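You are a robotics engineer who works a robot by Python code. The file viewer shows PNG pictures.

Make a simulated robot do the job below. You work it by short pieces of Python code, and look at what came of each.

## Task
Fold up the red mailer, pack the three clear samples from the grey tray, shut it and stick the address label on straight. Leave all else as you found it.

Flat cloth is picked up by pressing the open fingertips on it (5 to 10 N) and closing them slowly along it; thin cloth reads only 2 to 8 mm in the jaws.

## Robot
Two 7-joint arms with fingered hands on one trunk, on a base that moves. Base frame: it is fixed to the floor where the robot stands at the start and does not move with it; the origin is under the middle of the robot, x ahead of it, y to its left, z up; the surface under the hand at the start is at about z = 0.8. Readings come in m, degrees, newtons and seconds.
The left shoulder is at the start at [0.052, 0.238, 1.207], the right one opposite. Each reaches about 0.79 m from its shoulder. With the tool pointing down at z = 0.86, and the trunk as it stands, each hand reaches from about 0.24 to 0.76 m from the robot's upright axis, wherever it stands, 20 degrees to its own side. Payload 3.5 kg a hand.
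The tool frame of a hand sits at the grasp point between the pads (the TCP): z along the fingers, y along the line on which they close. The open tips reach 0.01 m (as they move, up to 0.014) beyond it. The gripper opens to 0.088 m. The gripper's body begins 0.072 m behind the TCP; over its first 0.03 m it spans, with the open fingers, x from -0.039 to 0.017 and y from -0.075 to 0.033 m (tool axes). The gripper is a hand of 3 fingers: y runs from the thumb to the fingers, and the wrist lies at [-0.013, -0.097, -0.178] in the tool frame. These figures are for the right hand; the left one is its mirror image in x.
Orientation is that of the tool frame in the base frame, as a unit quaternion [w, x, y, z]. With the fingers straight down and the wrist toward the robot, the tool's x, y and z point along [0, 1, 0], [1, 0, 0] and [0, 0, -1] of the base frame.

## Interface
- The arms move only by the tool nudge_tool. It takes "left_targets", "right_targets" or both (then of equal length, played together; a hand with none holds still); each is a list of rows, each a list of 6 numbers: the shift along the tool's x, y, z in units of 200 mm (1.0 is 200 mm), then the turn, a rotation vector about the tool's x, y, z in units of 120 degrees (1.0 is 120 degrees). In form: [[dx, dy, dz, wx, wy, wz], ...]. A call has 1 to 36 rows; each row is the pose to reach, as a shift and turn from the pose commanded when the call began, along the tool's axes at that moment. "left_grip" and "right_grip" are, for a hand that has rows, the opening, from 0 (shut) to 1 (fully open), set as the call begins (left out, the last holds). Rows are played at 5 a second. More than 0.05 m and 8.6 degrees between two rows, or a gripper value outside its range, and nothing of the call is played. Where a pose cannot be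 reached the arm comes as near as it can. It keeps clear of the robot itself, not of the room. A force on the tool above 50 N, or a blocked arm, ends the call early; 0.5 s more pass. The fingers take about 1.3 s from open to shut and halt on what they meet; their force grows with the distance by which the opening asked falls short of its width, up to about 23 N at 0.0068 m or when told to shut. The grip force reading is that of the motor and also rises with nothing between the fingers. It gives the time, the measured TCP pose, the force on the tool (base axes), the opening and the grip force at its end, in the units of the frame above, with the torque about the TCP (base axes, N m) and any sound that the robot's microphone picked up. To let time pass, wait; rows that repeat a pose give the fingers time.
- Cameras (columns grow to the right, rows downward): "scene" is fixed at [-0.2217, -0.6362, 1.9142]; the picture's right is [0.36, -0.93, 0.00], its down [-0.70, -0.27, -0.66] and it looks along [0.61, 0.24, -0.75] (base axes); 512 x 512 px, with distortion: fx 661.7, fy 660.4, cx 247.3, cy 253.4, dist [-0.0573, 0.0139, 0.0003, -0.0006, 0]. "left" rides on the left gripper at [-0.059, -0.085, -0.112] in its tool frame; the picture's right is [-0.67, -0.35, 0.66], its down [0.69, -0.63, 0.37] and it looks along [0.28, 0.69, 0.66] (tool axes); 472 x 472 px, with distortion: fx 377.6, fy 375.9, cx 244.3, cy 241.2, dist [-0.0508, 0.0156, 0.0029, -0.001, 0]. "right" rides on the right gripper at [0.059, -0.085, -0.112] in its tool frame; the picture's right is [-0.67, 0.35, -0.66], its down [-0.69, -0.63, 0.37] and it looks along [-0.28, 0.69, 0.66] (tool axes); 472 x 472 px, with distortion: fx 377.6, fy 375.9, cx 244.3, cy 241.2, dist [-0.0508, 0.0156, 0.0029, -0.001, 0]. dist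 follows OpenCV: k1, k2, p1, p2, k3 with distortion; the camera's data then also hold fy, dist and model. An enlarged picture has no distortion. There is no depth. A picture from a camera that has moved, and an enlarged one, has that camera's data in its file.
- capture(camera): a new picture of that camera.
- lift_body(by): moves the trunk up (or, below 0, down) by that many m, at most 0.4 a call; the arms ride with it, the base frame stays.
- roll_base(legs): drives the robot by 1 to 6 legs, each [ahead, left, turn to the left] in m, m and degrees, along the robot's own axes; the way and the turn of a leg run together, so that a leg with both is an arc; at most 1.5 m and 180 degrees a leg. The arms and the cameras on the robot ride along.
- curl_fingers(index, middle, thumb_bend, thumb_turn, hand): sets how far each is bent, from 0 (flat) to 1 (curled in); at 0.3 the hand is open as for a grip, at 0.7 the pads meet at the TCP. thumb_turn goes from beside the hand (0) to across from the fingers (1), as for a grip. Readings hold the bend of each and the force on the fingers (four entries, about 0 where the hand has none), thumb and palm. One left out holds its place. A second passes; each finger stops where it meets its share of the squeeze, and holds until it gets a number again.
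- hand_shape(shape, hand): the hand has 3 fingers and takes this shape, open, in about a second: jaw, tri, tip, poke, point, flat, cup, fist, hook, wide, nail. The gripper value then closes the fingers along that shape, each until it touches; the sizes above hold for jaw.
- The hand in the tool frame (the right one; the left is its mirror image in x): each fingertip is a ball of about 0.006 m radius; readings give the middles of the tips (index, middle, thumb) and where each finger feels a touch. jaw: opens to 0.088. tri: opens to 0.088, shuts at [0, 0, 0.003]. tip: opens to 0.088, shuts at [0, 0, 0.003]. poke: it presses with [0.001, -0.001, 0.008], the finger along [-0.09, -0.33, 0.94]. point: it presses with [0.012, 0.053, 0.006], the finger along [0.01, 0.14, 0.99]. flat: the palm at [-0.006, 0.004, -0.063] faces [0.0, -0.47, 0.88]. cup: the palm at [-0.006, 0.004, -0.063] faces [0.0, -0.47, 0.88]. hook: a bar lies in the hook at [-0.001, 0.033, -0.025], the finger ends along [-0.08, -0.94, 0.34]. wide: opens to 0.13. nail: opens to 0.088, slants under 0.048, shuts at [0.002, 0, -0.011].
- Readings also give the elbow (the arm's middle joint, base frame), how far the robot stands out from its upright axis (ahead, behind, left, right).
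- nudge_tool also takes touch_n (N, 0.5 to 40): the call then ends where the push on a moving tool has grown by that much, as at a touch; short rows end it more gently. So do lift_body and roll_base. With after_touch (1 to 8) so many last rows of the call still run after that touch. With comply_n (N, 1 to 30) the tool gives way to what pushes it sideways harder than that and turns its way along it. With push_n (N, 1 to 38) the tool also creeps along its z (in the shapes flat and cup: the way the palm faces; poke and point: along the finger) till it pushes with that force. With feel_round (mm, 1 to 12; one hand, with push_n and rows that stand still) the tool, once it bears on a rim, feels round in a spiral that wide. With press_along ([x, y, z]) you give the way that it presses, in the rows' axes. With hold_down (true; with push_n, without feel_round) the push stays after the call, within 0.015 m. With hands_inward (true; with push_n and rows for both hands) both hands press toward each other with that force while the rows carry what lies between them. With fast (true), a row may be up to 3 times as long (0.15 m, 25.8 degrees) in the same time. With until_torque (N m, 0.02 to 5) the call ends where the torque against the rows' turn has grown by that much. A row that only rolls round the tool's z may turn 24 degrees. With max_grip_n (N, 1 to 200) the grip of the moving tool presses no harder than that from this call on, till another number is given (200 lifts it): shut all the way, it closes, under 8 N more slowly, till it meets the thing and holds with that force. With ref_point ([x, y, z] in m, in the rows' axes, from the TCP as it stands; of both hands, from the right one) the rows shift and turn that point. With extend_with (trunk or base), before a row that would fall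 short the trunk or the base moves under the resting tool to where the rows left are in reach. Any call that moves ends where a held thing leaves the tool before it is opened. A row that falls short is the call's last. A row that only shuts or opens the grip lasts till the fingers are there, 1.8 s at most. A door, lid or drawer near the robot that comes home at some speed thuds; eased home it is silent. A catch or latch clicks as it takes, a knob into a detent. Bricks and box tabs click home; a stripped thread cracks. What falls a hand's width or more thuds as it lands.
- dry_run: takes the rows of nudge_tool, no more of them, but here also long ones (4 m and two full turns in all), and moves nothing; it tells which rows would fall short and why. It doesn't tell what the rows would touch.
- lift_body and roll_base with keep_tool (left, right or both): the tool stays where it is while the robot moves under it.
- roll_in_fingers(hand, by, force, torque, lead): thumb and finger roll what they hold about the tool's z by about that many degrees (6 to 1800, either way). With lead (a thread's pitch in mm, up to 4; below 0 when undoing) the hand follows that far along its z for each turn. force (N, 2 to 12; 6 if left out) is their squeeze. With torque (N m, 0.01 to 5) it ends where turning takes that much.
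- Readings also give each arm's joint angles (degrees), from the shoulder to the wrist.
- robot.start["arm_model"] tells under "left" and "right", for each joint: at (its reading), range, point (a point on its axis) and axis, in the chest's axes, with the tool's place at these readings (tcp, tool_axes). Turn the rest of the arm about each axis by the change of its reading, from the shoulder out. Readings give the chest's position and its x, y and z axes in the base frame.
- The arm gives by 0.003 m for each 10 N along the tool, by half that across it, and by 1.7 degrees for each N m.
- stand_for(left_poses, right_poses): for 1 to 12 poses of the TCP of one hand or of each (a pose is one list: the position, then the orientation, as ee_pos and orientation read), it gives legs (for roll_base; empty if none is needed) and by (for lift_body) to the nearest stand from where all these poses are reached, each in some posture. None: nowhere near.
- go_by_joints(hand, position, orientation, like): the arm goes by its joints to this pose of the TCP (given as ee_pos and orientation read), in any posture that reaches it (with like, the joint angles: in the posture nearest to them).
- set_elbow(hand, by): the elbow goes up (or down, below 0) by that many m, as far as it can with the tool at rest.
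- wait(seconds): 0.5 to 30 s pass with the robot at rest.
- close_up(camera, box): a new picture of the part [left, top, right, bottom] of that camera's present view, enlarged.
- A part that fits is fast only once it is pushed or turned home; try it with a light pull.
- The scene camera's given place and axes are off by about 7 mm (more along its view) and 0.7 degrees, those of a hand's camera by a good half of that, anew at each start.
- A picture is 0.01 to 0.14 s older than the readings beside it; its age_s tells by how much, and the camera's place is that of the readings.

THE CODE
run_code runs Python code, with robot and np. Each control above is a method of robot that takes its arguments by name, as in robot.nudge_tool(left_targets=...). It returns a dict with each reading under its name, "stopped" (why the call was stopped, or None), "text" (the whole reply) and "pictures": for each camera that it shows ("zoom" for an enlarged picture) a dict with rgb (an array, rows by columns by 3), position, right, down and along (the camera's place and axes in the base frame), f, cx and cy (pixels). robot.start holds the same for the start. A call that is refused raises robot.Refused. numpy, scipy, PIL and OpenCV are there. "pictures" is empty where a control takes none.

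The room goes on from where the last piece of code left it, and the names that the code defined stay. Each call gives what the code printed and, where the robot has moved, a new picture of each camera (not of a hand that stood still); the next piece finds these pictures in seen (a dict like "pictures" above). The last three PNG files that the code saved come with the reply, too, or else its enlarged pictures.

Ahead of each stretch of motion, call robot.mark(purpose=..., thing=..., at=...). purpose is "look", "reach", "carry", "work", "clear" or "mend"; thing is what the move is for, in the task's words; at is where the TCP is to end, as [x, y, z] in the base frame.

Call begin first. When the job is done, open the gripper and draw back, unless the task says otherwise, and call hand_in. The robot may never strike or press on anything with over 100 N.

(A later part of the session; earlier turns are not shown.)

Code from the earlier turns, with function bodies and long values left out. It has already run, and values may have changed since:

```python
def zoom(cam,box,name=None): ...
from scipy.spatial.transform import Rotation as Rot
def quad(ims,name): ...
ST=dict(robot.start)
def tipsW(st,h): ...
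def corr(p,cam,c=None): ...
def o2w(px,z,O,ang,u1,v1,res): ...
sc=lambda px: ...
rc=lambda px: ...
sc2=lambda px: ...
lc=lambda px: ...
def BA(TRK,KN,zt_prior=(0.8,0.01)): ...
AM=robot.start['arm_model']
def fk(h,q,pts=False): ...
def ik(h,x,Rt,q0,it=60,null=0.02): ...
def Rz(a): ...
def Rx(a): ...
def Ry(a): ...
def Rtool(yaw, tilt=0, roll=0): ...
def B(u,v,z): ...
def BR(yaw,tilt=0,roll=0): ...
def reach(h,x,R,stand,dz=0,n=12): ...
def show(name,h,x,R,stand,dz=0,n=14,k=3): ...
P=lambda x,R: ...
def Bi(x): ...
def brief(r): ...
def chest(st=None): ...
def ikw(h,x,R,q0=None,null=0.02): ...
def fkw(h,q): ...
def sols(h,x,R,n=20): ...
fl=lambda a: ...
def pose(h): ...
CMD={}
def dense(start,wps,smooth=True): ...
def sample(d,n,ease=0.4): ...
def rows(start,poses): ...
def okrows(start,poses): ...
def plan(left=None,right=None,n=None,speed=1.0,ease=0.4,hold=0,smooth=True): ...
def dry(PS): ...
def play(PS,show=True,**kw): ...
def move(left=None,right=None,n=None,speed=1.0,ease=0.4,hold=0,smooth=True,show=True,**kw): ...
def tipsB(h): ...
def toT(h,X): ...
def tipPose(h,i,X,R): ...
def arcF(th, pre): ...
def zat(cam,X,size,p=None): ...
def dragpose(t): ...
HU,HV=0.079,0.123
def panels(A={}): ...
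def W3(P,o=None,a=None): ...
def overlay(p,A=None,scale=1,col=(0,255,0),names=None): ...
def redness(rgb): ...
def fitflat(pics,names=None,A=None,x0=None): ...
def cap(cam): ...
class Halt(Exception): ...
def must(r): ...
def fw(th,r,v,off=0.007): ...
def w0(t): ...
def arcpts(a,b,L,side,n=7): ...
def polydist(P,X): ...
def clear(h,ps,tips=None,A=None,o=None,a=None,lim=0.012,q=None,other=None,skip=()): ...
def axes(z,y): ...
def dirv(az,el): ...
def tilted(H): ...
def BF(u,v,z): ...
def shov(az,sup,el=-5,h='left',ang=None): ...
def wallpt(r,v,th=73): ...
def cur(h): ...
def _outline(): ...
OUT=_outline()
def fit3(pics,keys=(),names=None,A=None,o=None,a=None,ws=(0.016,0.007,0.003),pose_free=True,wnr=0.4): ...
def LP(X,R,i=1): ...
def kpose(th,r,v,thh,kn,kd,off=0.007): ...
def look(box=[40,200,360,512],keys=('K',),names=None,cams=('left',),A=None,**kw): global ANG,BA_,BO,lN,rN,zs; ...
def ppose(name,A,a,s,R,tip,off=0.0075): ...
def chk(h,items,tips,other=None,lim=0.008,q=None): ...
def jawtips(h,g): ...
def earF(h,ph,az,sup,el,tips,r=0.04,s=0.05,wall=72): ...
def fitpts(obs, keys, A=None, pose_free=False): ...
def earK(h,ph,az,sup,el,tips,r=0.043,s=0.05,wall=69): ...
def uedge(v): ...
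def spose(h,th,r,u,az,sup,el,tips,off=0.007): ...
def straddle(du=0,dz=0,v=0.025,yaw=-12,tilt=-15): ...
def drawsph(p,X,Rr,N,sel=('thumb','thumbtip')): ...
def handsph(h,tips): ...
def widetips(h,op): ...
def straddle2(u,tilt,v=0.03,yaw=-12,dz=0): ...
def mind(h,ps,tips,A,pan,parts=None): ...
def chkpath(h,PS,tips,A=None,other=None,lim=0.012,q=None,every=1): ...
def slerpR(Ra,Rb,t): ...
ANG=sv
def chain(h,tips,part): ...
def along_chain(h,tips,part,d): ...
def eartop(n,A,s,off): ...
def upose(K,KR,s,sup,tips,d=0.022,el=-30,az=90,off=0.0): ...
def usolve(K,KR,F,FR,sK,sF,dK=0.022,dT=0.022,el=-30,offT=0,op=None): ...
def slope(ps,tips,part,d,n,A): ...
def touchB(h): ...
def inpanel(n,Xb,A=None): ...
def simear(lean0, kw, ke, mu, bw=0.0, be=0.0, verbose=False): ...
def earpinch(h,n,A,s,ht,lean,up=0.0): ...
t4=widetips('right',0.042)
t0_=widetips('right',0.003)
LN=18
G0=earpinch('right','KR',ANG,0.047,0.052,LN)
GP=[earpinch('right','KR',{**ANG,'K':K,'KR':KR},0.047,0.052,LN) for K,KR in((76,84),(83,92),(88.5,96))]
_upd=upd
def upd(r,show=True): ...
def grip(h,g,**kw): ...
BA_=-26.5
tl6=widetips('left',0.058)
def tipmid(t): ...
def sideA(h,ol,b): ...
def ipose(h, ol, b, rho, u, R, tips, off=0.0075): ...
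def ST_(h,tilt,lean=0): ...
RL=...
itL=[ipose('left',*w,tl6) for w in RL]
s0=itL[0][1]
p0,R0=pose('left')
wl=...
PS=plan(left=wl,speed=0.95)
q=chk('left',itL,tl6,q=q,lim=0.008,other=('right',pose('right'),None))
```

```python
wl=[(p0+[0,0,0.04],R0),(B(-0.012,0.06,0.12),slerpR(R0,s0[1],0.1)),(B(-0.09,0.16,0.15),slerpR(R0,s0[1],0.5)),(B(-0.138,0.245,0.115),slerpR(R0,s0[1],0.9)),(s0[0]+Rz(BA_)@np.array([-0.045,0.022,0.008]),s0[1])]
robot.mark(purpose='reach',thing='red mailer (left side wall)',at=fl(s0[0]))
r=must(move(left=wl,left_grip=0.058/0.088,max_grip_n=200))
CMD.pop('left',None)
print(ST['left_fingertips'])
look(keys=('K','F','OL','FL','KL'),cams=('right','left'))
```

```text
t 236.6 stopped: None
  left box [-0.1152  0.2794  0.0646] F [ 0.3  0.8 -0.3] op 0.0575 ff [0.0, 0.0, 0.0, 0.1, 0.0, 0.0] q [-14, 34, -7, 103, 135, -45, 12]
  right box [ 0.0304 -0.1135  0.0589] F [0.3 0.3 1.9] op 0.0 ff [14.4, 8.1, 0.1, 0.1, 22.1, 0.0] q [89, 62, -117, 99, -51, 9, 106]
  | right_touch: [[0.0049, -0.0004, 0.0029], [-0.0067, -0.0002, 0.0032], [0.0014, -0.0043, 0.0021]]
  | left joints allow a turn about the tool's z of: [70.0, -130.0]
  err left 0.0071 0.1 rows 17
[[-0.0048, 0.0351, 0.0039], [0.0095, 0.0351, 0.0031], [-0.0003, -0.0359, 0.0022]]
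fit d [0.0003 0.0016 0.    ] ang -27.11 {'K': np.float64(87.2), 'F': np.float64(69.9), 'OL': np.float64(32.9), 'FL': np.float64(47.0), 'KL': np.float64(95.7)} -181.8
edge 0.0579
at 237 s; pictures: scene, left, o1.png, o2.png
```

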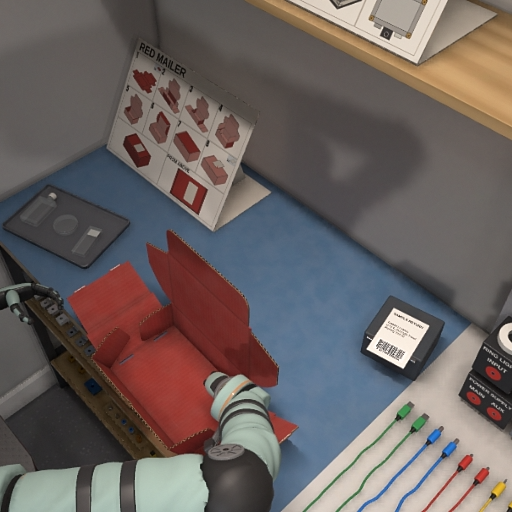

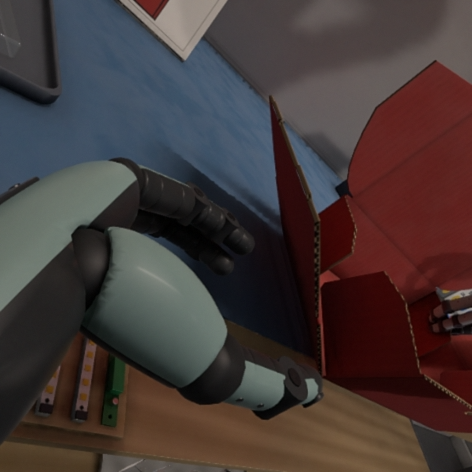

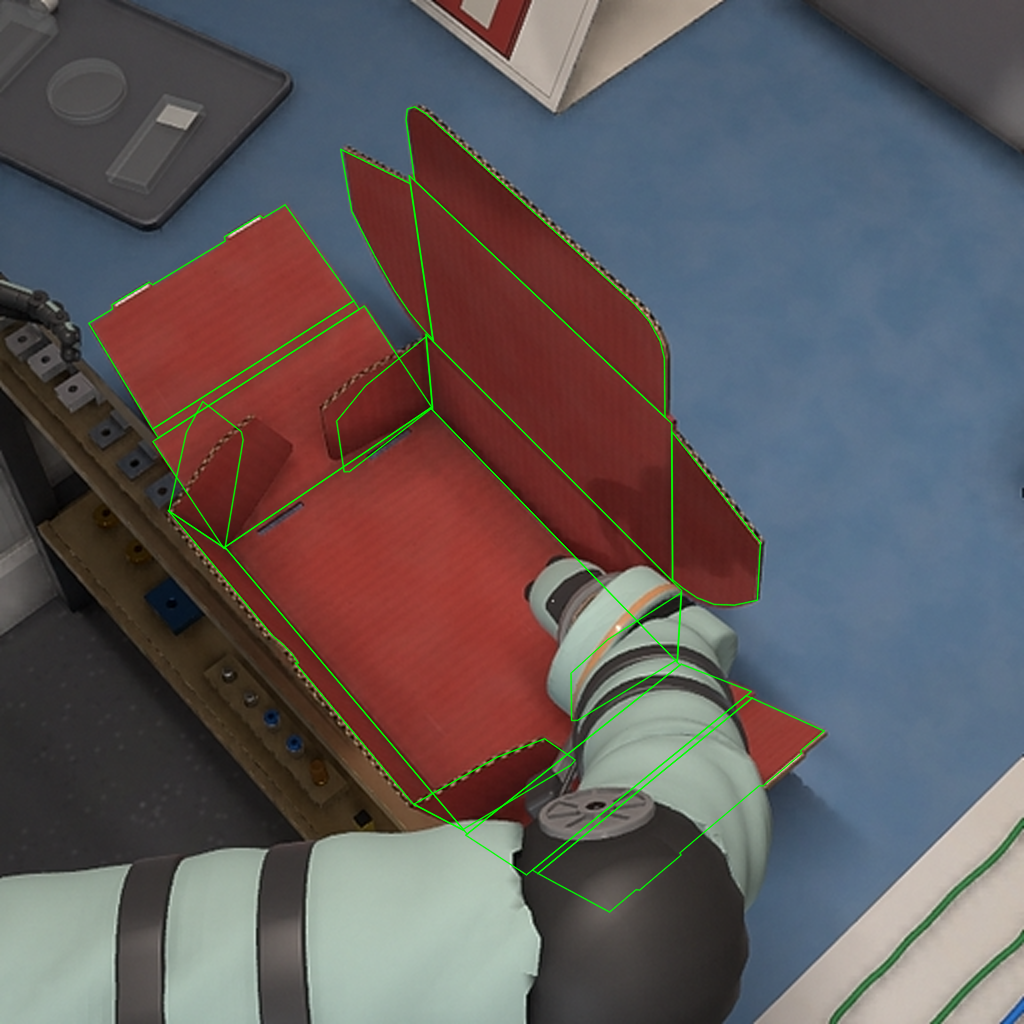

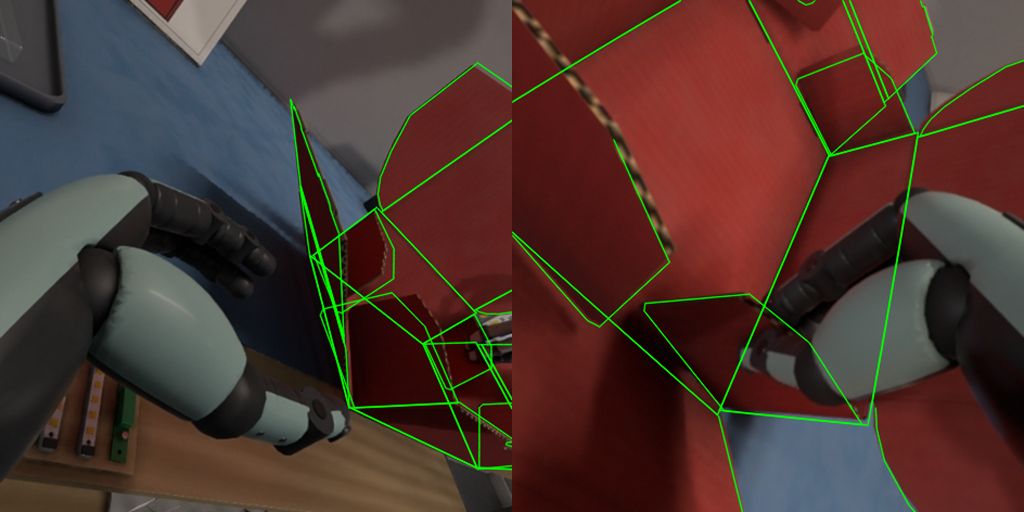

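```python
ANG.update(FL=77,KL=83,OL=33)
tl6=np.array(ST['left_fingertips'])
itL=[ipose('left',*w,tl6) for w in RL]
robot.mark(purpose='work',thing='red mailer (left side up)',at=fl(itL[4][1][0]))
r=must(move(left=[i[1] for i in itL[:4]],speed=0.75,hold=1))
look(keys=('K','F','OL','SL','IL'),cams=('right','left'),A={'OL':72,'SL':8,'IL':8,'FL':88,'KL':89},names=[n for n in OUT if n not in('FL','KL','KR')])
```

```text
t 240.4 stopped: None
  left box [-0.0318  0.1706  0.118 ] F [-0.4 -0.2  0.7] op 0.0578 ff [0.3, 0.0, 0.0, 0.0, 0.0, 0.0] q [11, 20, -6, 92, 131, -68, -30]
  right box [ 0.0322 -0.1164  0.0565] F [0.7 0.2 0.8] op 0.0 ff [14.7, 5.0, 0.0, 0.0, 19.7, 0.0] q [89, 62, -117, 99, -51, 9, 106]
  | left_touch: [[-0.008, 0.0381, 0.0103], -, -]
  | right_touch: [[0.0065, 0.001, 0.0044], [-0.0089, -0.0015, 0.0033], [0.0014, -0.0038, 0.0018]]
  | left joints allow a turn about the tool's z of: [70.0, -40.0]
  err left 0.0033 0.3 rows 17
fit d [ 0.0037 -0.004   0.    ] ang -28.69 {'K': np.float64(87.7), 'F': np.float64(69.9), 'OL': np.float64(74.3), 'SL': np.float64(2.0), 'IL': np.float64(9.4)} -153.1
edge 0.0615
at 240 s; pictures: scene, left, o1.png, o2.png
```

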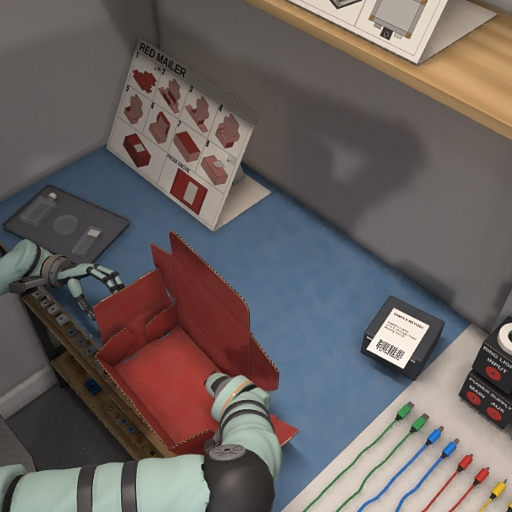

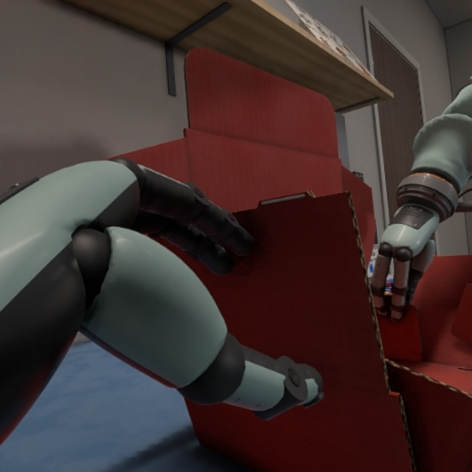

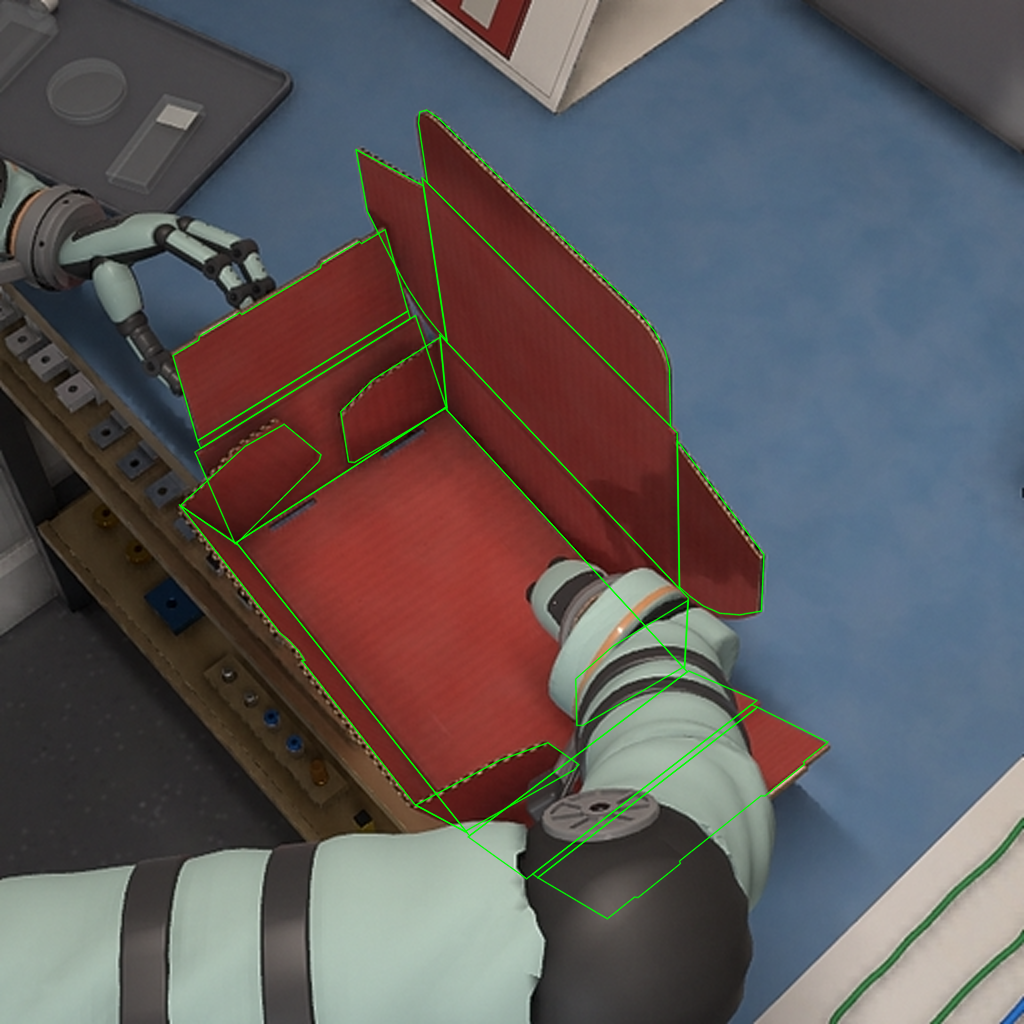

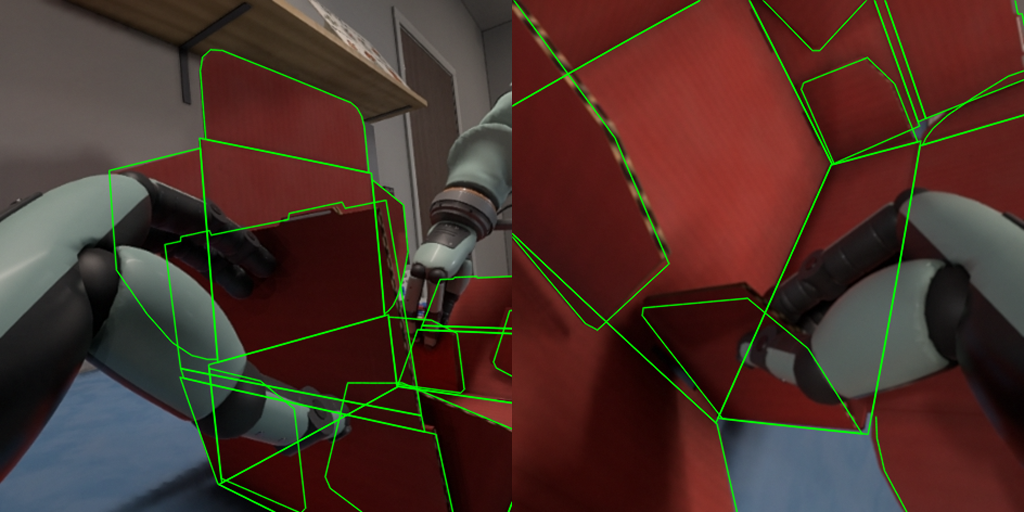

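```python
RL=[(84,20,0.059,0.002,shov(-90,-78,-38)),(90,32,0.058,0.006,ST_('left',46)),(90,50,0.054,0.006,ST_('left',42)),(90,72,0.049,0.006,ST_('left',38)),(90,92,0.044,0.006,ST_('left',36)),(90,108,0.046,0.006,ST_('left',33)),(90,120,0.05,0.006,ST_('left',30))]
itL=[ipose('left',*w,tl6) for w in RL]
robot.mark(purpose='work',thing='red mailer (roll the left inner wall down)',at=fl(itL[-1][1][0]))
r=must(move(left=[i[1] for i in itL[:3]],speed=0.6,hold=1))
NM=[n for n in OUT if n not in('FL','KL','KR')]
look(keys=('K','F','OL','SL','IL'),cams=('right','left'),A={'OL':90,'SL':25,'IL':25,'FL':95,'KL':92},names=NM)
print(touchB('left'))
```

```text
t 243.6 stopped: None
  left box [0.0037 0.1127 0.1053] F [0.7 0.6 2.6] op 0.0582 ff [0.1, 2.2, 0.0, 0.1, 0.1, 0.0] q [36, 18, -15, 71, 130, -93, -53]
  right box [ 0.0317 -0.1118  0.0565] F [ 0.6 -1.9  1.7] op 0.0 ff [16.3, 4.0, 0.0, 0.0, 21.6, 0.1] q [89, 62, -118, 99, -51, 9, 106]
  | left_touch: [-, [0.006, 0.0348, 0.0098], -]
  | right_touch: [[0.0059, -0.0005, 0.0039], [-0.0096, -0.0008, 0.0025], [0.0004, -0.0031, 0.0014]]
  | left joints allow a turn about the tool's z of: [180.0, -160.0]
  err left 0.0006 0.4 rows 14
fit d [ 0.0001 -0.0031  0.    ] ang -28.98 {'K': np.float64(88.0), 'F': np.float64(70.0), 'OL': np.float64(86.5), 'SL': np.float64(25.5), 'IL': np.float64(27.7)} -126.5
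edge 0.0614
[None, array([0.0091, 0.0835, 0.1215]), None]
at 244 s; pictures: scene, left, o1.png, o2.png
```

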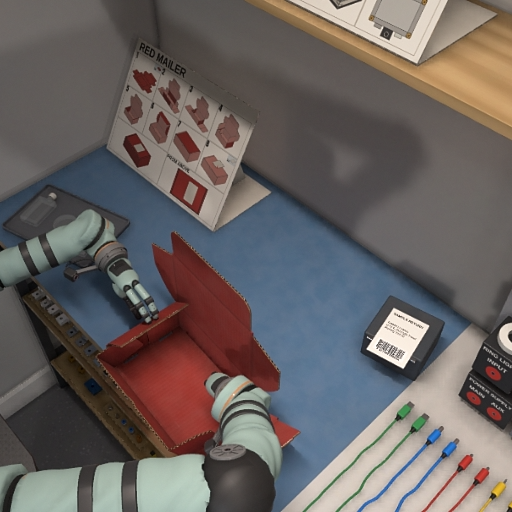

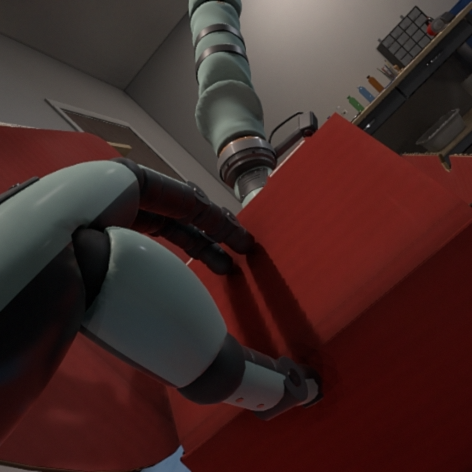

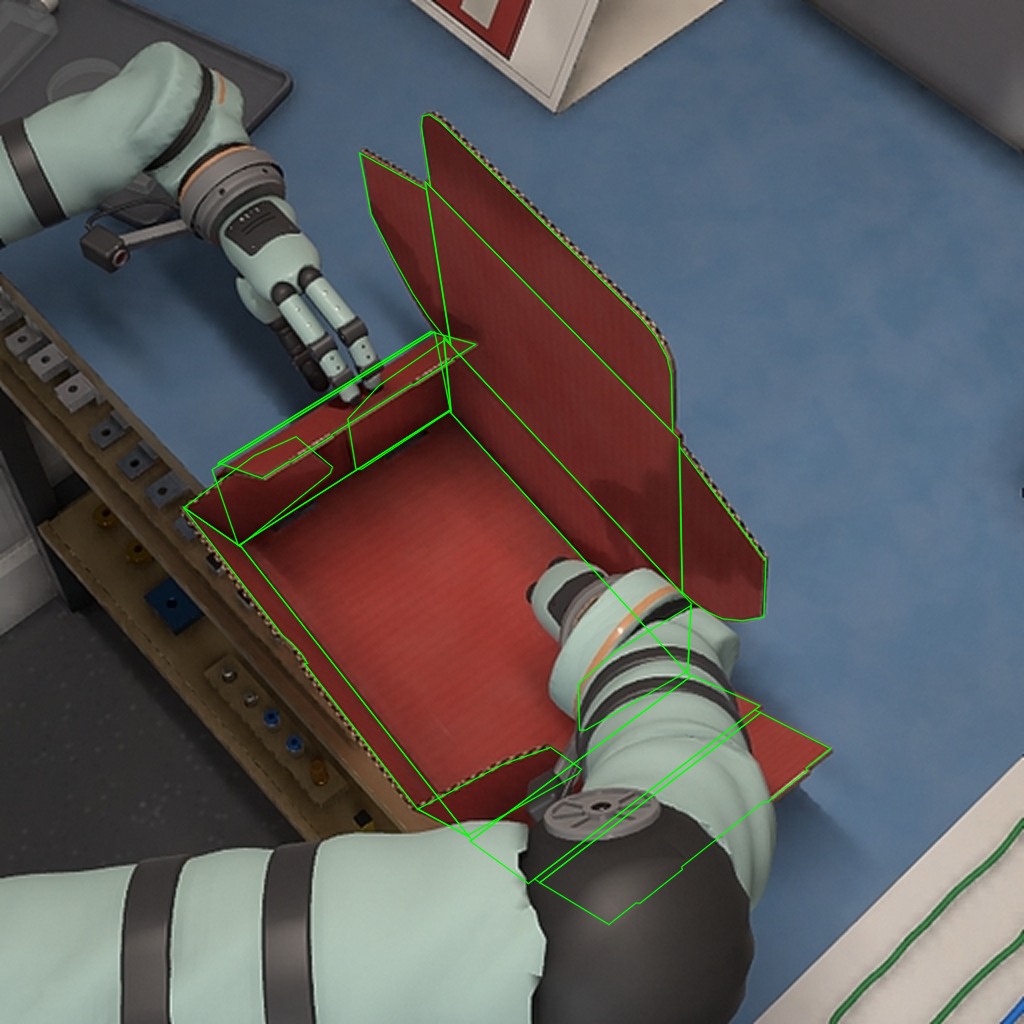

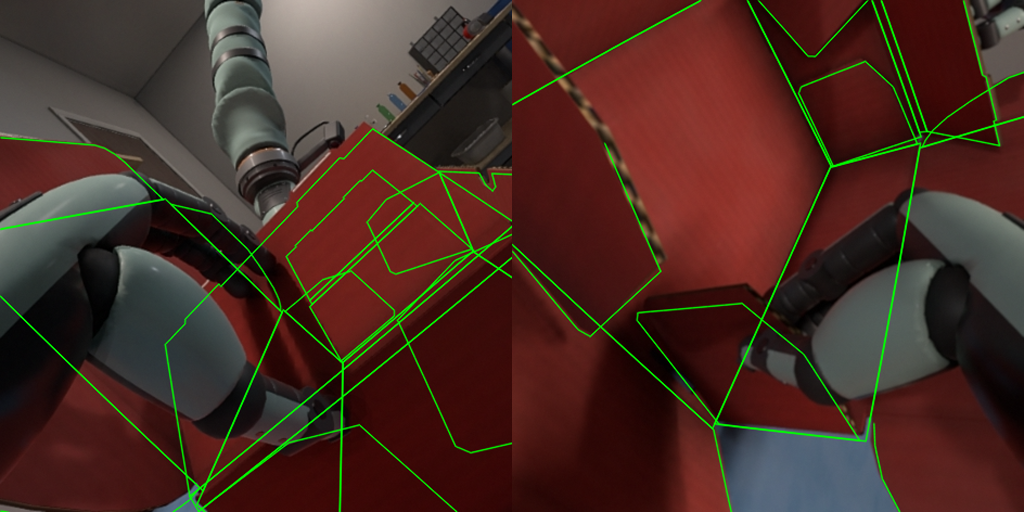

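```python
itL=[ipose('left',*w,tl6) for w in RL]
r=must(move(left=[i[1] for i in itL[3:5]],n=7,hold=1))
look(keys=('K','F','OL','SL','IL'),cams=('right','left'),A={'OL':90,'SL':46,'IL':46,'FL':100,'KL':92,'F':78},names=NM)
print(touchB('left'))
zoom('scene',[75,290,195,410],'a.png');
```

```text
t 245.7 stopped: None
  left box [0.0028 0.1044 0.0776] F [ 0.4  1.1 11.9] op 0.0594 ff [3.1, 8.9, 0.0, 0.0, 0.1, 0.1] q [36, 17, -17, 70, 124, -90, -54]
  right box [ 0.0318 -0.1087  0.0566] F [ 1.  -1.7  1.1] op 0.0 ff [15.4, 4.3, 0.0, 0.0, 21.1, 0.1] q [89, 62, -117, 99, -51, 9, 106]
  | left_touch: [[-0.0043, 0.0346, 0.0068], [0.0086, 0.0389, 0.0097], -]
  | right_touch: [[0.0058, 0.0, 0.0035], [-0.0092, -0.0015, 0.0032], [0.0009, -0.0038, 0.0019]]
  | left joints allow a turn about the tool's z of: [180.0, -130.0]
  err left 0.0047 0.9 rows 8
fit d [ 0.     -0.0007  0.    ] ang -28.92 {'K': np.float64(88.0), 'F': np.float64(73.7), 'OL': np.float64(89.4), 'SL': np.float64(35.7), 'IL': np.float64(51.1)} -139.8
edge 0.0614
[array([-0.0014,  0.0733,  0.0929]), array([0.0115, 0.0682, 0.0932]), None]
at 246 s; pictures: scene, left, o1.png, o2.png, a.png
```

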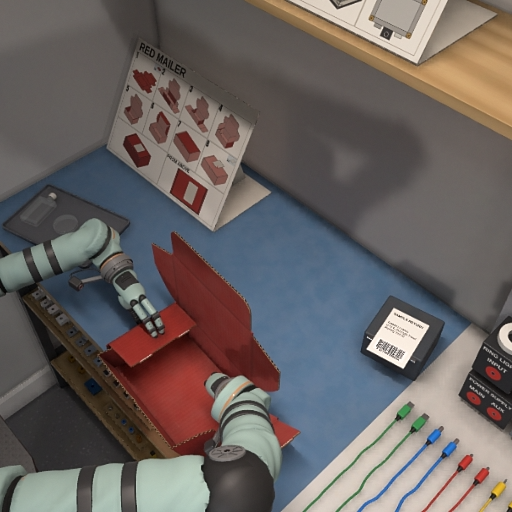

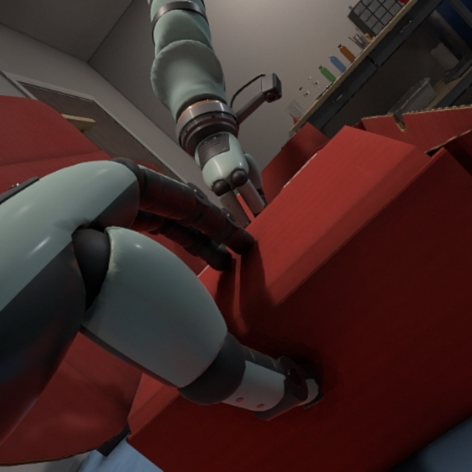

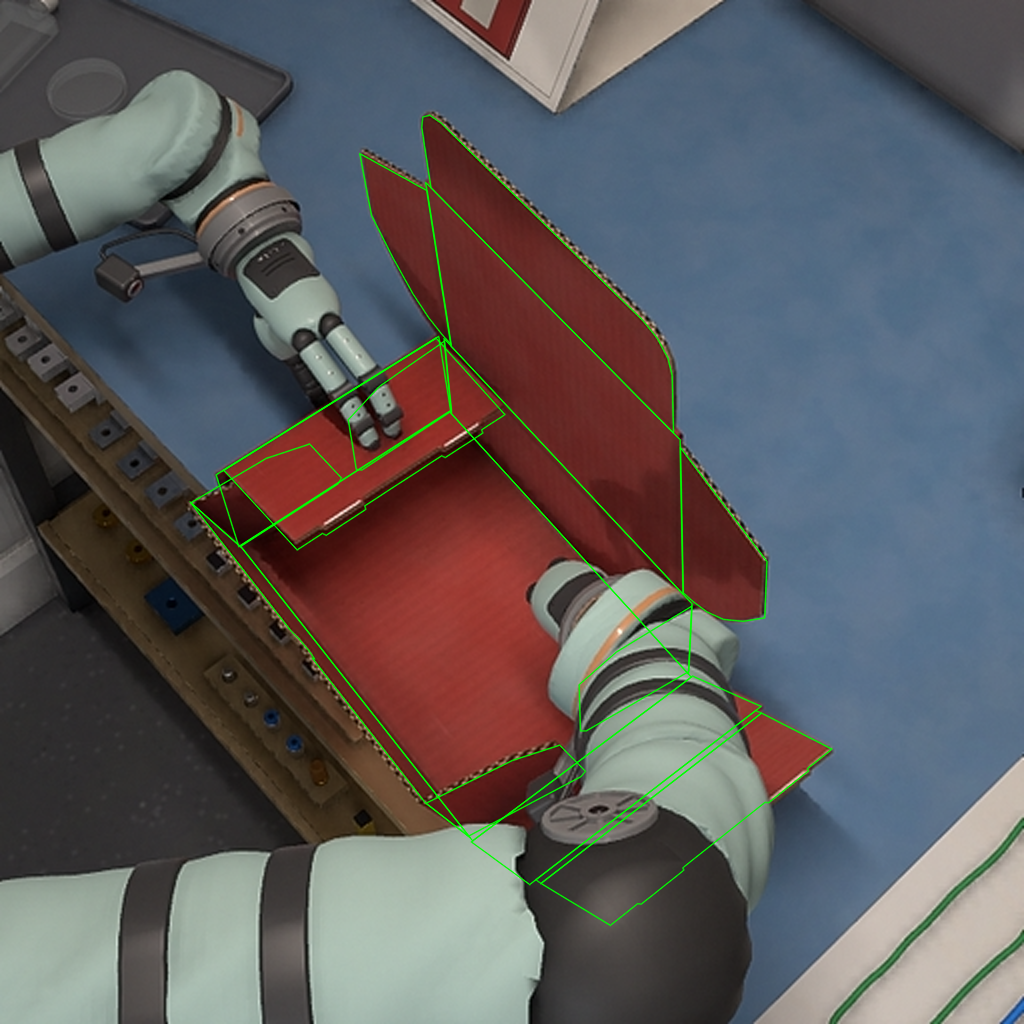

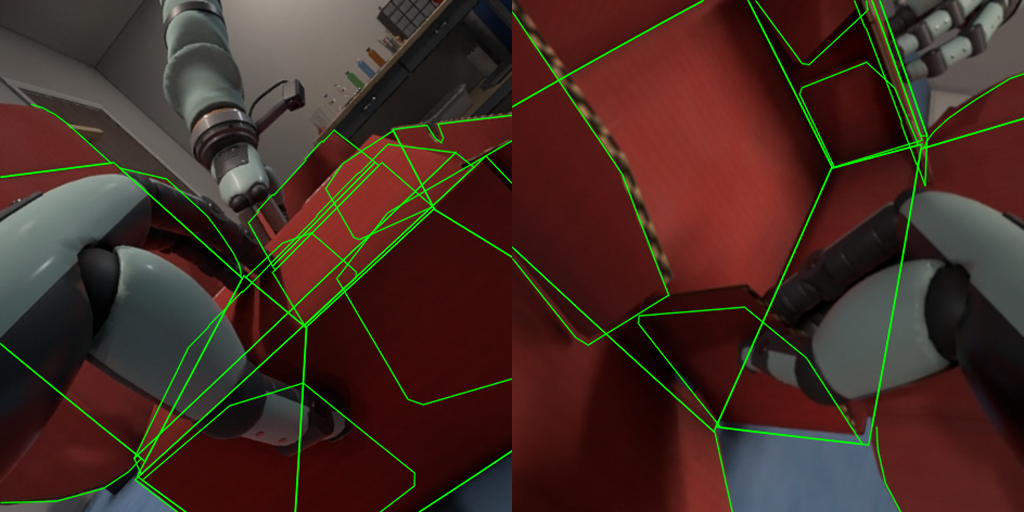

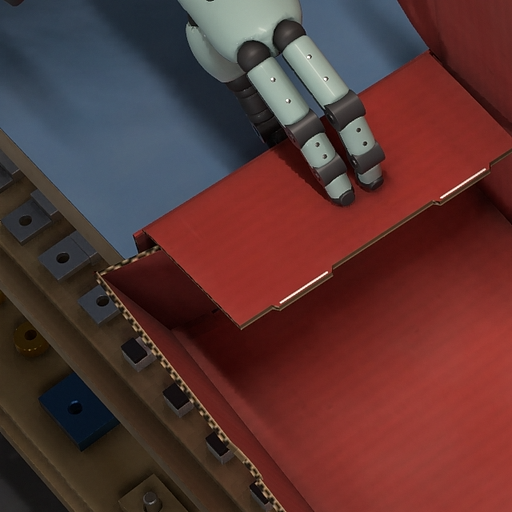

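```python
za=corr(zoom('scene',[85,335,165,415]),'scene');zb=zat('right',B(-0.02,0.11,0.05),160);zc=zat('left',B(-0.085,0.11,0.08),140)
def bright(p,g=0.55): return {**p,'rgb':(255*(p['rgb']/255.)**g).astype(np.uint8)}
def multi(p,key,vals,names,A=None):
    im=bright(p)
    for v,col in zip(vals,((0,255,0),(255,255,0),(0,255,255),(255,0,255))):
        im={**im,'rgb':overlay(im,{**(A or ANG),key:v},names=names,col=col)}
    return im
quad([bright(za),bright(zb),multi(za,'FL',(95,110,125),['FL']),multi(zb,'FL',(95,110,125),['FL'])],'a.png')
quad([bright(zc),multi(zc,'FL',(95,110,125),['FL'])],'b.png')
```

```text
at 246 s; pictures: a.png, b.png
```

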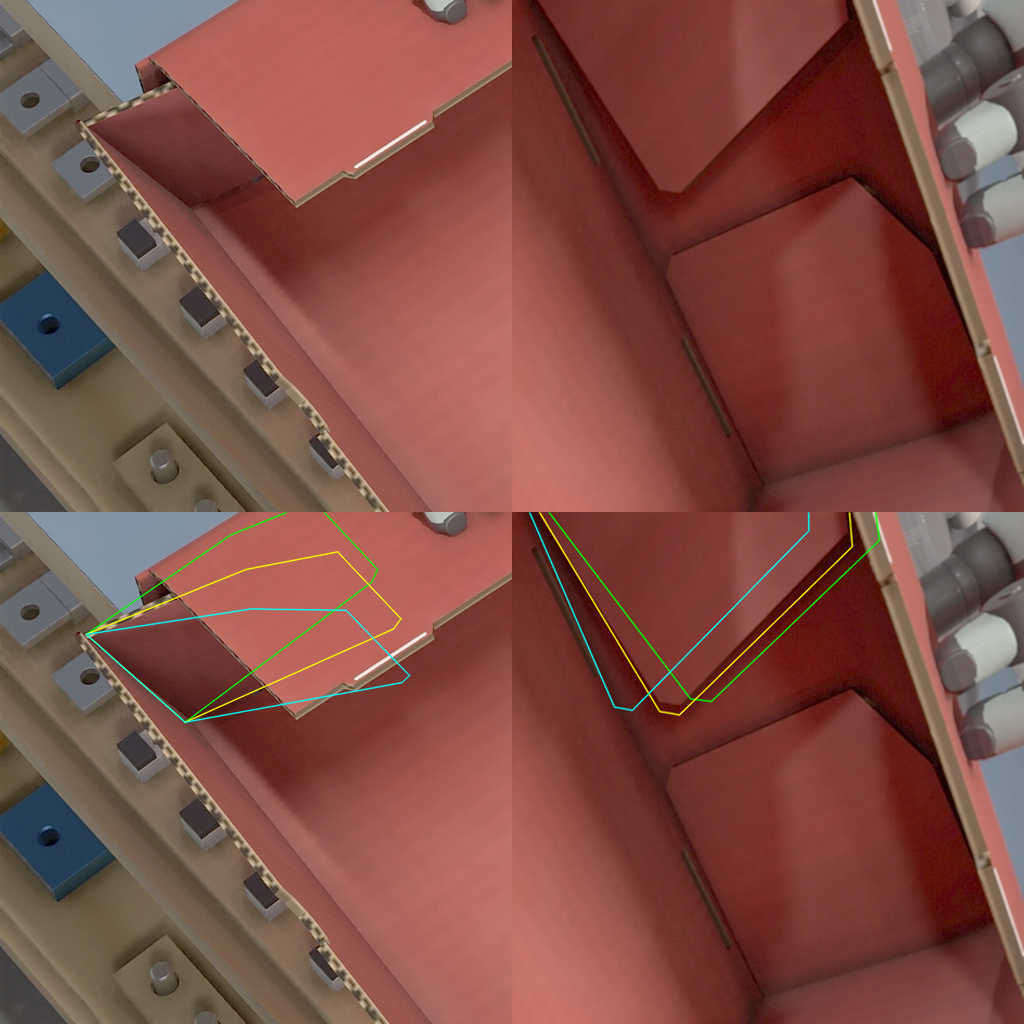

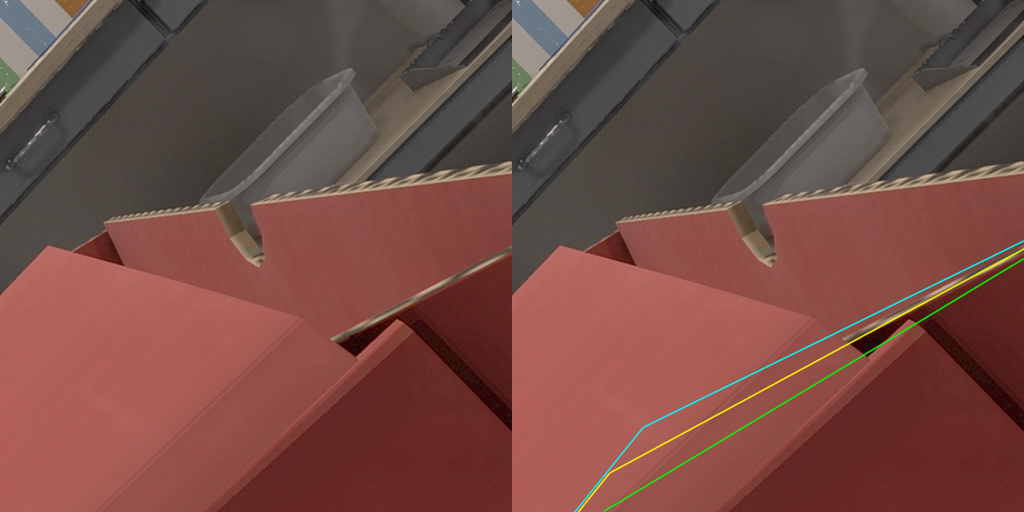

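```python
ANG.update(FL=107,KL=90,SL=38,IL=44)
def wallpinch(h,A,v,ht,up=0.0,roll=0):
    panels(A);F=panels.FR['F'];Rw=Rz(BA_)@F[0];X=W3(F[1]+F[0]@np.array([v,ht,0]))[0]
    R=axes(-Rw[:,1],Rw[:,2])@Ry(roll);return (X-R@np.array([0,0,0.003])+Rw[:,1]*up,R)
print(Bi(wallpinch('right',ANG,-0.03,0.052)[0]))
p1,R1=cur('right')
# ease back: turn the present pose about the back wall's hinge
def about(ps,org,axis,deg):
    Q=Rot.from_rotvec(np.radians(deg)*np.array(axis)/np.linalg.norm(axis)).as_matrix();return (org+Q@(ps[0]-org),Q@ps[1])
vax=Rz(BA_)@np.array([0,1.,0]);uax=Rz(BA_)@np.array([1.,0,0])
EB=about((p1,R1),B(HU,0,0.001),vax,5.5);print(Bi(p1),Bi(EB[0]))
W0=wallpinch('right',ANG,-0.03,0.052);W0u=wallpinch('right',ANG,-0.03,0.052,0.045)
wa=[(EB[0]+[0,0,0.04],EB[1]),(B(0.0,-0.095,0.135),slerpR(EB[1],W0[1],0.25)),(B(-0.07,-0.05,0.135),slerpR(EB[1],W0[1],0.75)),(W0u[0]+[0,0,0.012],W0[1]),W0u]
P2=sample(dense(EB,wa,True),16,0.4)
q=chkpath('right',P2+[W0],t4,{**ANG,'K':82},lim=0.015,other=('left',pose('left'),None))
q=chk('right',[(F,wallpinch('right',{**ANG,'F':F},-0.03,0.052),{**ANG,'F':F,'IL':50}) for F in(82,89)],t0_,q=q,lim=0.02,other=('left',pose('left'),None))
```

```text
[-0.09440395 -0.03        0.05379885]
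[ 0.0319529  -0.1073595   0.05708208] [ 0.03754472 -0.1073595   0.06133316]
0 [ 0.038 -0.107  0.088] [  89   63 -111   96  -51   23  102] 0.0 {'thumbtip-KR': 13}
1 [ 0.037 -0.107  0.106] [  92   65 -113   99  -52   22  106] 0.0 {}
2 [ 0.03  -0.105  0.119] [  97   66 -119  104  -52   15  116] 0.0 {}
3 [ 0.018 -0.102  0.129] [ 106   65 -130  110  -51    3  130] 0.0 {}
4 [ 0.003 -0.096  0.135] [ 116   60 -143  116  -42  -12  139] 0.0 {}
5 [-0.008 -0.091  0.135] [ 117   59 -145  121  -23  -22  131] 0.0 {}
6 [-0.02  -0.084  0.135] [ 117   58 -145  125  -10  -33  129] 0.0 {}
7 [-0.031 -0.076  0.135] [ 116   57 -143  130    1  -44  131] 0.0 {}
8 [-0.042 -0.068  0.135] [ 113   56 -139  133   11  -55  134] 0.0 {}
9 [-0.054 -0.06   0.135] [ 109   54 -134  137   20  -68  139] 0.0 {}
10 [-0.065 -0.053  0.135] [ 105   53 -129  139   29  -80  145] 0.0 {}
11 [-0.076 -0.046  0.134] [ 101   50 -123  141   38  -93  152] 0.0 {}
12 [-0.09  -0.039  0.13 ] [  95   47 -118  142   47 -106  160] 0.0 {}
13 [-0.101 -0.033  0.123] [  90   43 -114  141   54 -118  169] 0.0 {}
14 [-0.106 -0.03   0.113] [  77   43 -104  140   58 -130  170] 0.0 {}
15 [-0.107 -0.03   0.097] [  72   42 -102  137   56 -132  169] 0.0 {}
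16 [-0.094 -0.03   0.054] [  69   40 -105  130   46 -123  165] 0.0 {}
82 [-0.087 -0.03   0.055] [  74   43 -103  129   50 -110  156] 0.0 {'index-F': 16, 'indextip-F': 0, 'middle-F': 15, 'middletip-F': 0, 'thumb-F': 7, 'thumbtip-F': 1}
89 [-0.08  -0.03   0.056] [  76   45 -101  126   55  -99  148] 0.0 {'index-F': 16, 'indextip-F': 0, 'middle-F': 15, 'middletip-F': 0, 'thumb-F': 7, 'thumbtip-F': 1}
at 246 s; pictures: none, as the robot has not moved
```

```python
print(sols('right',*W0,10)[:6])
rg=np.array(AM['right']['range'])
def simq(h,P,q=None):
    q=np.array(ST[h+'_joint angles']) if q is None else q;Q=[q];em=0
    for ps in P:
        q,e=ikw(h,*ps,q);Q.append(q);em=max(em,e)
    Q=np.array(Q);r_=np.array(AM[h]['range']);return Q,em,np.minimum(Q-r_[:,0],r_[:,1]-Q).min(),np.abs(np.diff(Q,axis=0)).sum()
for yawm,tiltm,rollm in[(85,0,0),(85,20,0),(85,-15,0),(85,20,15),(85,0,-15),(70,-15,-10),(70,25,0),(60,0,0)]:
    Rm=BR(yawm,tiltm,rollm)
    wa=[(EB[0]+[0,0,0.04],EB[1]),(B(0.0,-0.10,0.14),Rm),(B(-0.07,-0.05,0.135),slerpR(Rm,W0[1],0.7)),(W0u[0]+[0,0,0.012],W0[1]),W0u]
    P2=sample(dense(EB,wa,True),16,0.4);Q,em,mg,tv=simq('right',P2+[W0]);print(yawm,tiltm,rollm,Q[6].round(),Q[-1].round(),round(em,4),round(mg),round(tv))
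print(Rz(BA_).T@EB[1],Rz(BA_).T@BR(90,0,15))
```

```text
[(16, [-6, 5, -34, 128, -7, -85, 59], [-0.45, -0.2, 0.1]), (15, [81, 36, -117, 129, 148, 121, -86], [-0.11, -0.25, 0.35]), (15, [13, 27, -51, 129, 123, 105, -151], [-0.35, -0.3, 0.13]), (15, [11, 25, -49, 129, 6, -103, 91], [-0.36, -0.29, 0.12])]
85 0 0 [ 115.   63. -139.  118.  -50.   -3.  147.] [  69.   40. -106.  130.   46. -123.  165.] 0.0 2 691
85 20 0 [ 72.  77. -91. 110. -31.  21.  93.] [  69.   40. -106.  130.   46. -123.  165.] 0.0003 2 763
85 -15 0 [ 121.   54. -142.  113.  -61.   10.  156.] [  69.   40. -106.  130.   46. -123.  165.] 0.0529 2 765
85 20 15 [ 74.  70. -92.  93. -31.  50.  84.] [  69.   40. -106.  130.   46. -123.  165.] 0.0004 2 794
85 0 -15 [ 118.   59. -145.  126.  -17.  -26.  121.] [  69.   40. -106.  130.   46. -123.  165.] 0.0 2 678
70 -15 -10 [ 123.   51. -145.  111.  -69.    8.  170.] [  69.   40. -106.  130.   46. -123.  165.] 0.0714 2 770
70 25 0 [ 60.  78. -80. 109. -26.  19.  88.] [  69.   40. -106.  130.   46. -123.  165.] 0.0002 2 735
60 0 0 [ 114.   63. -137.  111.  -45.    4.  144.] [  69.   40. -106.  130.   46. -123.  165.] 0.0001 2 667
[[-0.9797775   0.0620302   0.19023223]
 [ 0.05922517  0.99803616 -0.02040081]
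 [-0.19112411 -0.00872172 -0.98152713]] [[-9.65925826e-01  2.42806779e-17 -2.58819045e-01]
 [ 3.35234294e-18  1.00000000e+00 -1.76101812e-17]
 [ 2.58819045e-01  0.00000000e+00 -9.65925826e-01]]
at 246 s; pictures: none, as the robot has not moved
```

```python
for roll in(-45,-30,-15,15,30,45):
  for tl_ in(0,-10):
    W=wallpinch('right',ANG,-0.03,0.052,roll=roll);W=(W[0],W[1]@Rx(-tl_));Wu=(W[0]+Rz(BA_)@np.array([-0.013,0,0.045]),W[1])
    wa=[(EB[0]+[0,0,0.04],EB[1]),(B(0.0,-0.095,0.135),slerpR(EB[1],W[1],0.25)),(B(-0.07,-0.05,0.135),slerpR(EB[1],W[1],0.75)),Wu]
    P2=sample(dense(EB,wa,True),16,0.4);Q,em,mg,tv=simq('right',P2+[W]);print(roll,tl_,Bi(W[0]+W[1]@np.array([-0.013,-0.097,-0.178])).round(2),Q[-1].round(),round(em,4),round(mg),round(tv),clear('right',W,t4,lim=0.012,q=Q[-1]))
```

```text
-45 0 [-0.23  0.09  0.16] [ 110.  -10. -136.  101.  112. -109.  168.] 0.0001 2 759 {}
-45 -10 [-0.2   0.1   0.17] [ 110.   -4. -133.   99.  114. -105.  159.] 0.0001 2 706 {'thumb-F': 9, 'palm-IL': 11}
-30 0 [-0.23  0.05  0.18] [ 129.  -21. -145.  110.   99.  -70.  170.] 0.011 2 880 {}
-30 -10 [-0.2   0.06  0.2 ] [ 108.    7. -129.  112.   96. -102.  168.] 0.0 2 675 {}
-15 0 [-0.24  0.    0.19] [  59.   33.  -93.  123.   65. -150.  164.] 0.0089 2 769 {}
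-15 -10 [-0.21  0.01  0.22] [  57.   34.  -84.  123.   70. -144.  154.] 0.0015 2 802 {}
15 0 [-0.23 -0.09  0.19] [  69.   48. -111.  132.   22. -102.  165.] 0.0 2 542 {}
15 -10 [-0.21 -0.09  0.21] [  82.   49. -118.  132.   28.  -86.  165.] 0.0 2 511 {}
30 0 [-0.23 -0.13  0.17] [  59.   58. -105.  130.   -4.  -79.  163.] 0.0 4 444 {}
30 -10 [-0.2  -0.14  0.19] [  71.   59. -112.  130.    2.  -66.  162.] 0.0 5 427 {}
45 0 [-0.22 -0.17  0.14] [ 37.  63. -84. 125. -29. -51. 162.] 0.0 9 384 {'palm-F': 9}
45 -10 [-0.19 -0.18  0.16] [ 48.  66. -91. 124. -23. -40. 160.] 0.0 10 355 {'thumb-F': 11}
at 246 s; pictures: none, as the robot has not moved
```

```python
ANG.update(FR=75)
for ln in(-5,8):
    W0=earpinch('right','FR',ANG,0.047,0.052,ln);W0u=earpinch('right','FR',ANG,0.047,0.052,ln,0.042)
    wa=[(EB[0]+EB[1]@np.array([0,0,-0.04]),EB[1]),(B(-0.015,-0.122,0.122),slerpR(EB[1],W0[1],0.55)),(W0u[0]+[0,0,0.004],W0[1]),earpinch('right','FR',ANG,0.047,0.052,ln,0.03),W0]
    P2=sample(dense(EB,wa,True),12,0.4)
    q=chkpath('right',P2,t4,{**ANG,'K':82,'KR':85},lim=0.012,other=('left',pose('left'),None),every=2)
    q=chk('right',[(F,earpinch('right','FR',{**ANG,'F':F,'FR':FR},0.047,0.052,ln),{**ANG,'F':F,'FR':FR}) for F,FR in((82,88),(89,96))],t0_,q=q,lim=0.012,other=('left',pose('left'),None))
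```

```text
0 [ 0.037 -0.107  0.075] [  87   62 -111   95  -51   22  101] 0.0 {'thumb-KR': 7, 'thumbtip-KR': 2}
2 [ 0.03  -0.107  0.101] [  91   65 -113   99  -53   23  105] 0.0 {}
4 [ 0.    -0.117  0.119] [ 102   70 -126  112  -57    7  120] 0.0 {}
6 [-0.042 -0.128  0.12 ] [ 113   68 -145  124  -41  -15  117] 0.0 {}
8 [-0.065 -0.132  0.106] [ 108   71 -144  130  -28  -26  105] 0.0 {}
10 [-0.055 -0.132  0.077] [  99   69 -139  125  -30  -26  104] 0.0 {}
11 [-0.051 -0.133  0.066] [  96   69 -136  123  -31  -25  104] 0.0 {}
82 [-0.04  -0.122  0.062] [  92   68 -125  112  -46    4  101] 0.0 {'indextip-FR': 0, 'middletip-FR': 0, 'thumb-FR': 7, 'thumbtip-FR': 1}
89 [-0.033 -0.116  0.057] [  84   66 -112  103  -49   27   90] 0.0 {'indextip-FR': 0, 'middletip-FR': 0, 'thumb-FR': 7, 'thumbtip-FR': 1}
0 [ 0.037 -0.107  0.074] [  86   62 -110   95  -51   22  101] 0.0 {'thumb-KR': 6, 'thumbtip-KR': 2}
2 [ 0.03  -0.107  0.1  ] [  91   65 -112   99  -53   23  104] 0.0 {}
4 [ 0.004 -0.115  0.118] [  95   70 -117  108  -54   18  112] 0.0 {}
6 [-0.035 -0.128  0.12 ] [ 100   75 -125  117  -56    9  121] 0.0 {}
8 [-0.056 -0.134  0.106] [ 101   76 -131  121  -55    1  124] 0.0 {}
10 [-0.052 -0.133  0.077] [  93   73 -127  117  -54   -1  122] 0.0 {}
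11 [-0.05  -0.133  0.067] [  91   72 -125  116  -54   -1  122] 0.0 {}
82 [-0.04  -0.122  0.062] [  79   69 -104  104  -58   31  104] 0.0 {'indextip-FR': 0, 'middletip-FR': 0, 'thumb-FR': 7, 'thumbtip-FR': 1}
89 [-0.033 -0.116  0.057] [  77   63 -101   92  -56   49   91] 0.0 {'indextip-FR': 0, 'middletip-FR': 0, 'thumb-FR': 7, 'thumbtip-FR': 1}
at 246 s; pictures: none, as the robot has not moved
```

```python
ln=5
W0=earpinch('right','FR',ANG,0.047,0.052,ln);W0u=earpinch('right','FR',ANG,0.047,0.052,ln,0.042)
robot.mark(purpose='clear',thing='back right ear of the red mailer',at=fl(EB[0]))
r=must(move(right=[EB],n=3))
robot.mark(purpose='mend',thing='red mailer (front wall jams the left inner wall; take it by its right ear)',at=fl(W0[0]))
r=must(grip('right',0.042/0.13))
wa=[(EB[0]+EB[1]@np.array([0,0,-0.042]),EB[1]),(B(-0.015,-0.122,0.124),slerpR(EB[1],W0[1],0.55)),(W0u[0]+[0,0,0.002],W0[1])]
r=must(move(right=wa,speed=0.9,hold=1))
look(keys=('K','F','FR','OL','SL','IL'),cams=('right','left'),A={'K':82,'KR':80},names=NM)
```

```text
t 248.0 stopped: None
  left box [0.0036 0.1059 0.0772] F [ 1.1  4.5 10.7] op 0.0592 ff [4.0, 7.0, 0.0, 0.0, 0.8, 0.0] q [36, 17, -17, 70, 124, -90, -54]
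  right box [ 0.0367 -0.1086  0.0621] F [-0.9 -1.5  0.2] op 0.0 ff [14.6, 5.1, 0.0, 0.1, 20.5, 0.0] q [86, 61, -112, 95, -50, 20, 101]
  | left_touch: [[-0.0049, 0.0353, 0.0069], [0.0086, 0.0406, 0.0099], [-0.0002, -0.0267, 0.0057]]
  | right_touch: [[0.0045, -0.0004, 0.0044], [-0.0091, -0.0014, 0.0033], [0.0011, -0.0026, 0.002]]
  | right joints allow a turn about the tool's z of: [120.0, -250.0]
  err right 0.0017 0.7 rows 3
t 250.8 stopped: None
  left box [0.0021 0.1068 0.0757] F [2.3 0.7 9.5] op 0.0586 ff [4.0, 5.2, 0.0, 0.0, 1.0, 0.0] q [36, 17, -17, 70, 124, -90, -54]
  right box [ 0.0369 -0.108   0.0624] F [ 1.1  0.3 -0.2] op 0.0418 ff [0.0, 0.1, 0.0, 0.1, 0.1, 0.0] q [86, 61, -112, 95, -50, 20, 101]
  | left_mean force: [1.44, 0.52, 9.17]
  | left_touch: [[-0.0056, 0.0355, 0.0072], [0.0095, 0.0413, 0.01], [-0.0003, -0.027, 0.0058]]
  | right_mean force: [-0.14, -0.12, -0.91]
  | right joints allow a turn about the tool's z of: [120.0, -250.0]
t 252.2 stopped: None
  left box [0.0018 0.1068 0.0757] F [-0.   1.1  8.8] op 0.0582 ff [4.2, 5.5, 0.1, 0.0, 2.5, 0.1] q [36, 17, -17, 70, 124, -90, -54]
  right box [-0.0603 -0.1319  0.1083] F [-0.8 -0.2 -0.2] op 0.0418 ff [0.0, 0.0, 0.0, 0.0, 0.0, 0.1] q [108, 73, -140, 124, -47, -8, 122]
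  | left_touch: [[-0.0043, 0.0342, 0.0071], [0.0087, 0.0406, 0.0098], [0.0001, -0.027, 0.005]]
  | right joints allow a turn about the tool's z of: [90.0, -250.0]
  err right 0.0026 0.6 rows 5
fit d [ 0.0021 -0.0008  0.    ] ang -28.01 {'K': np.float64(85.6), 'F': np.float64(71.9), 'FR': np.float64(87.1), 'OL': np.float64(88.9), 'SL': np.float64(38.4), 'IL': np.float64(44.0)} -174.7
edge 0.0634
at 252 s; pictures: scene, right, o1.png, o2.png
```

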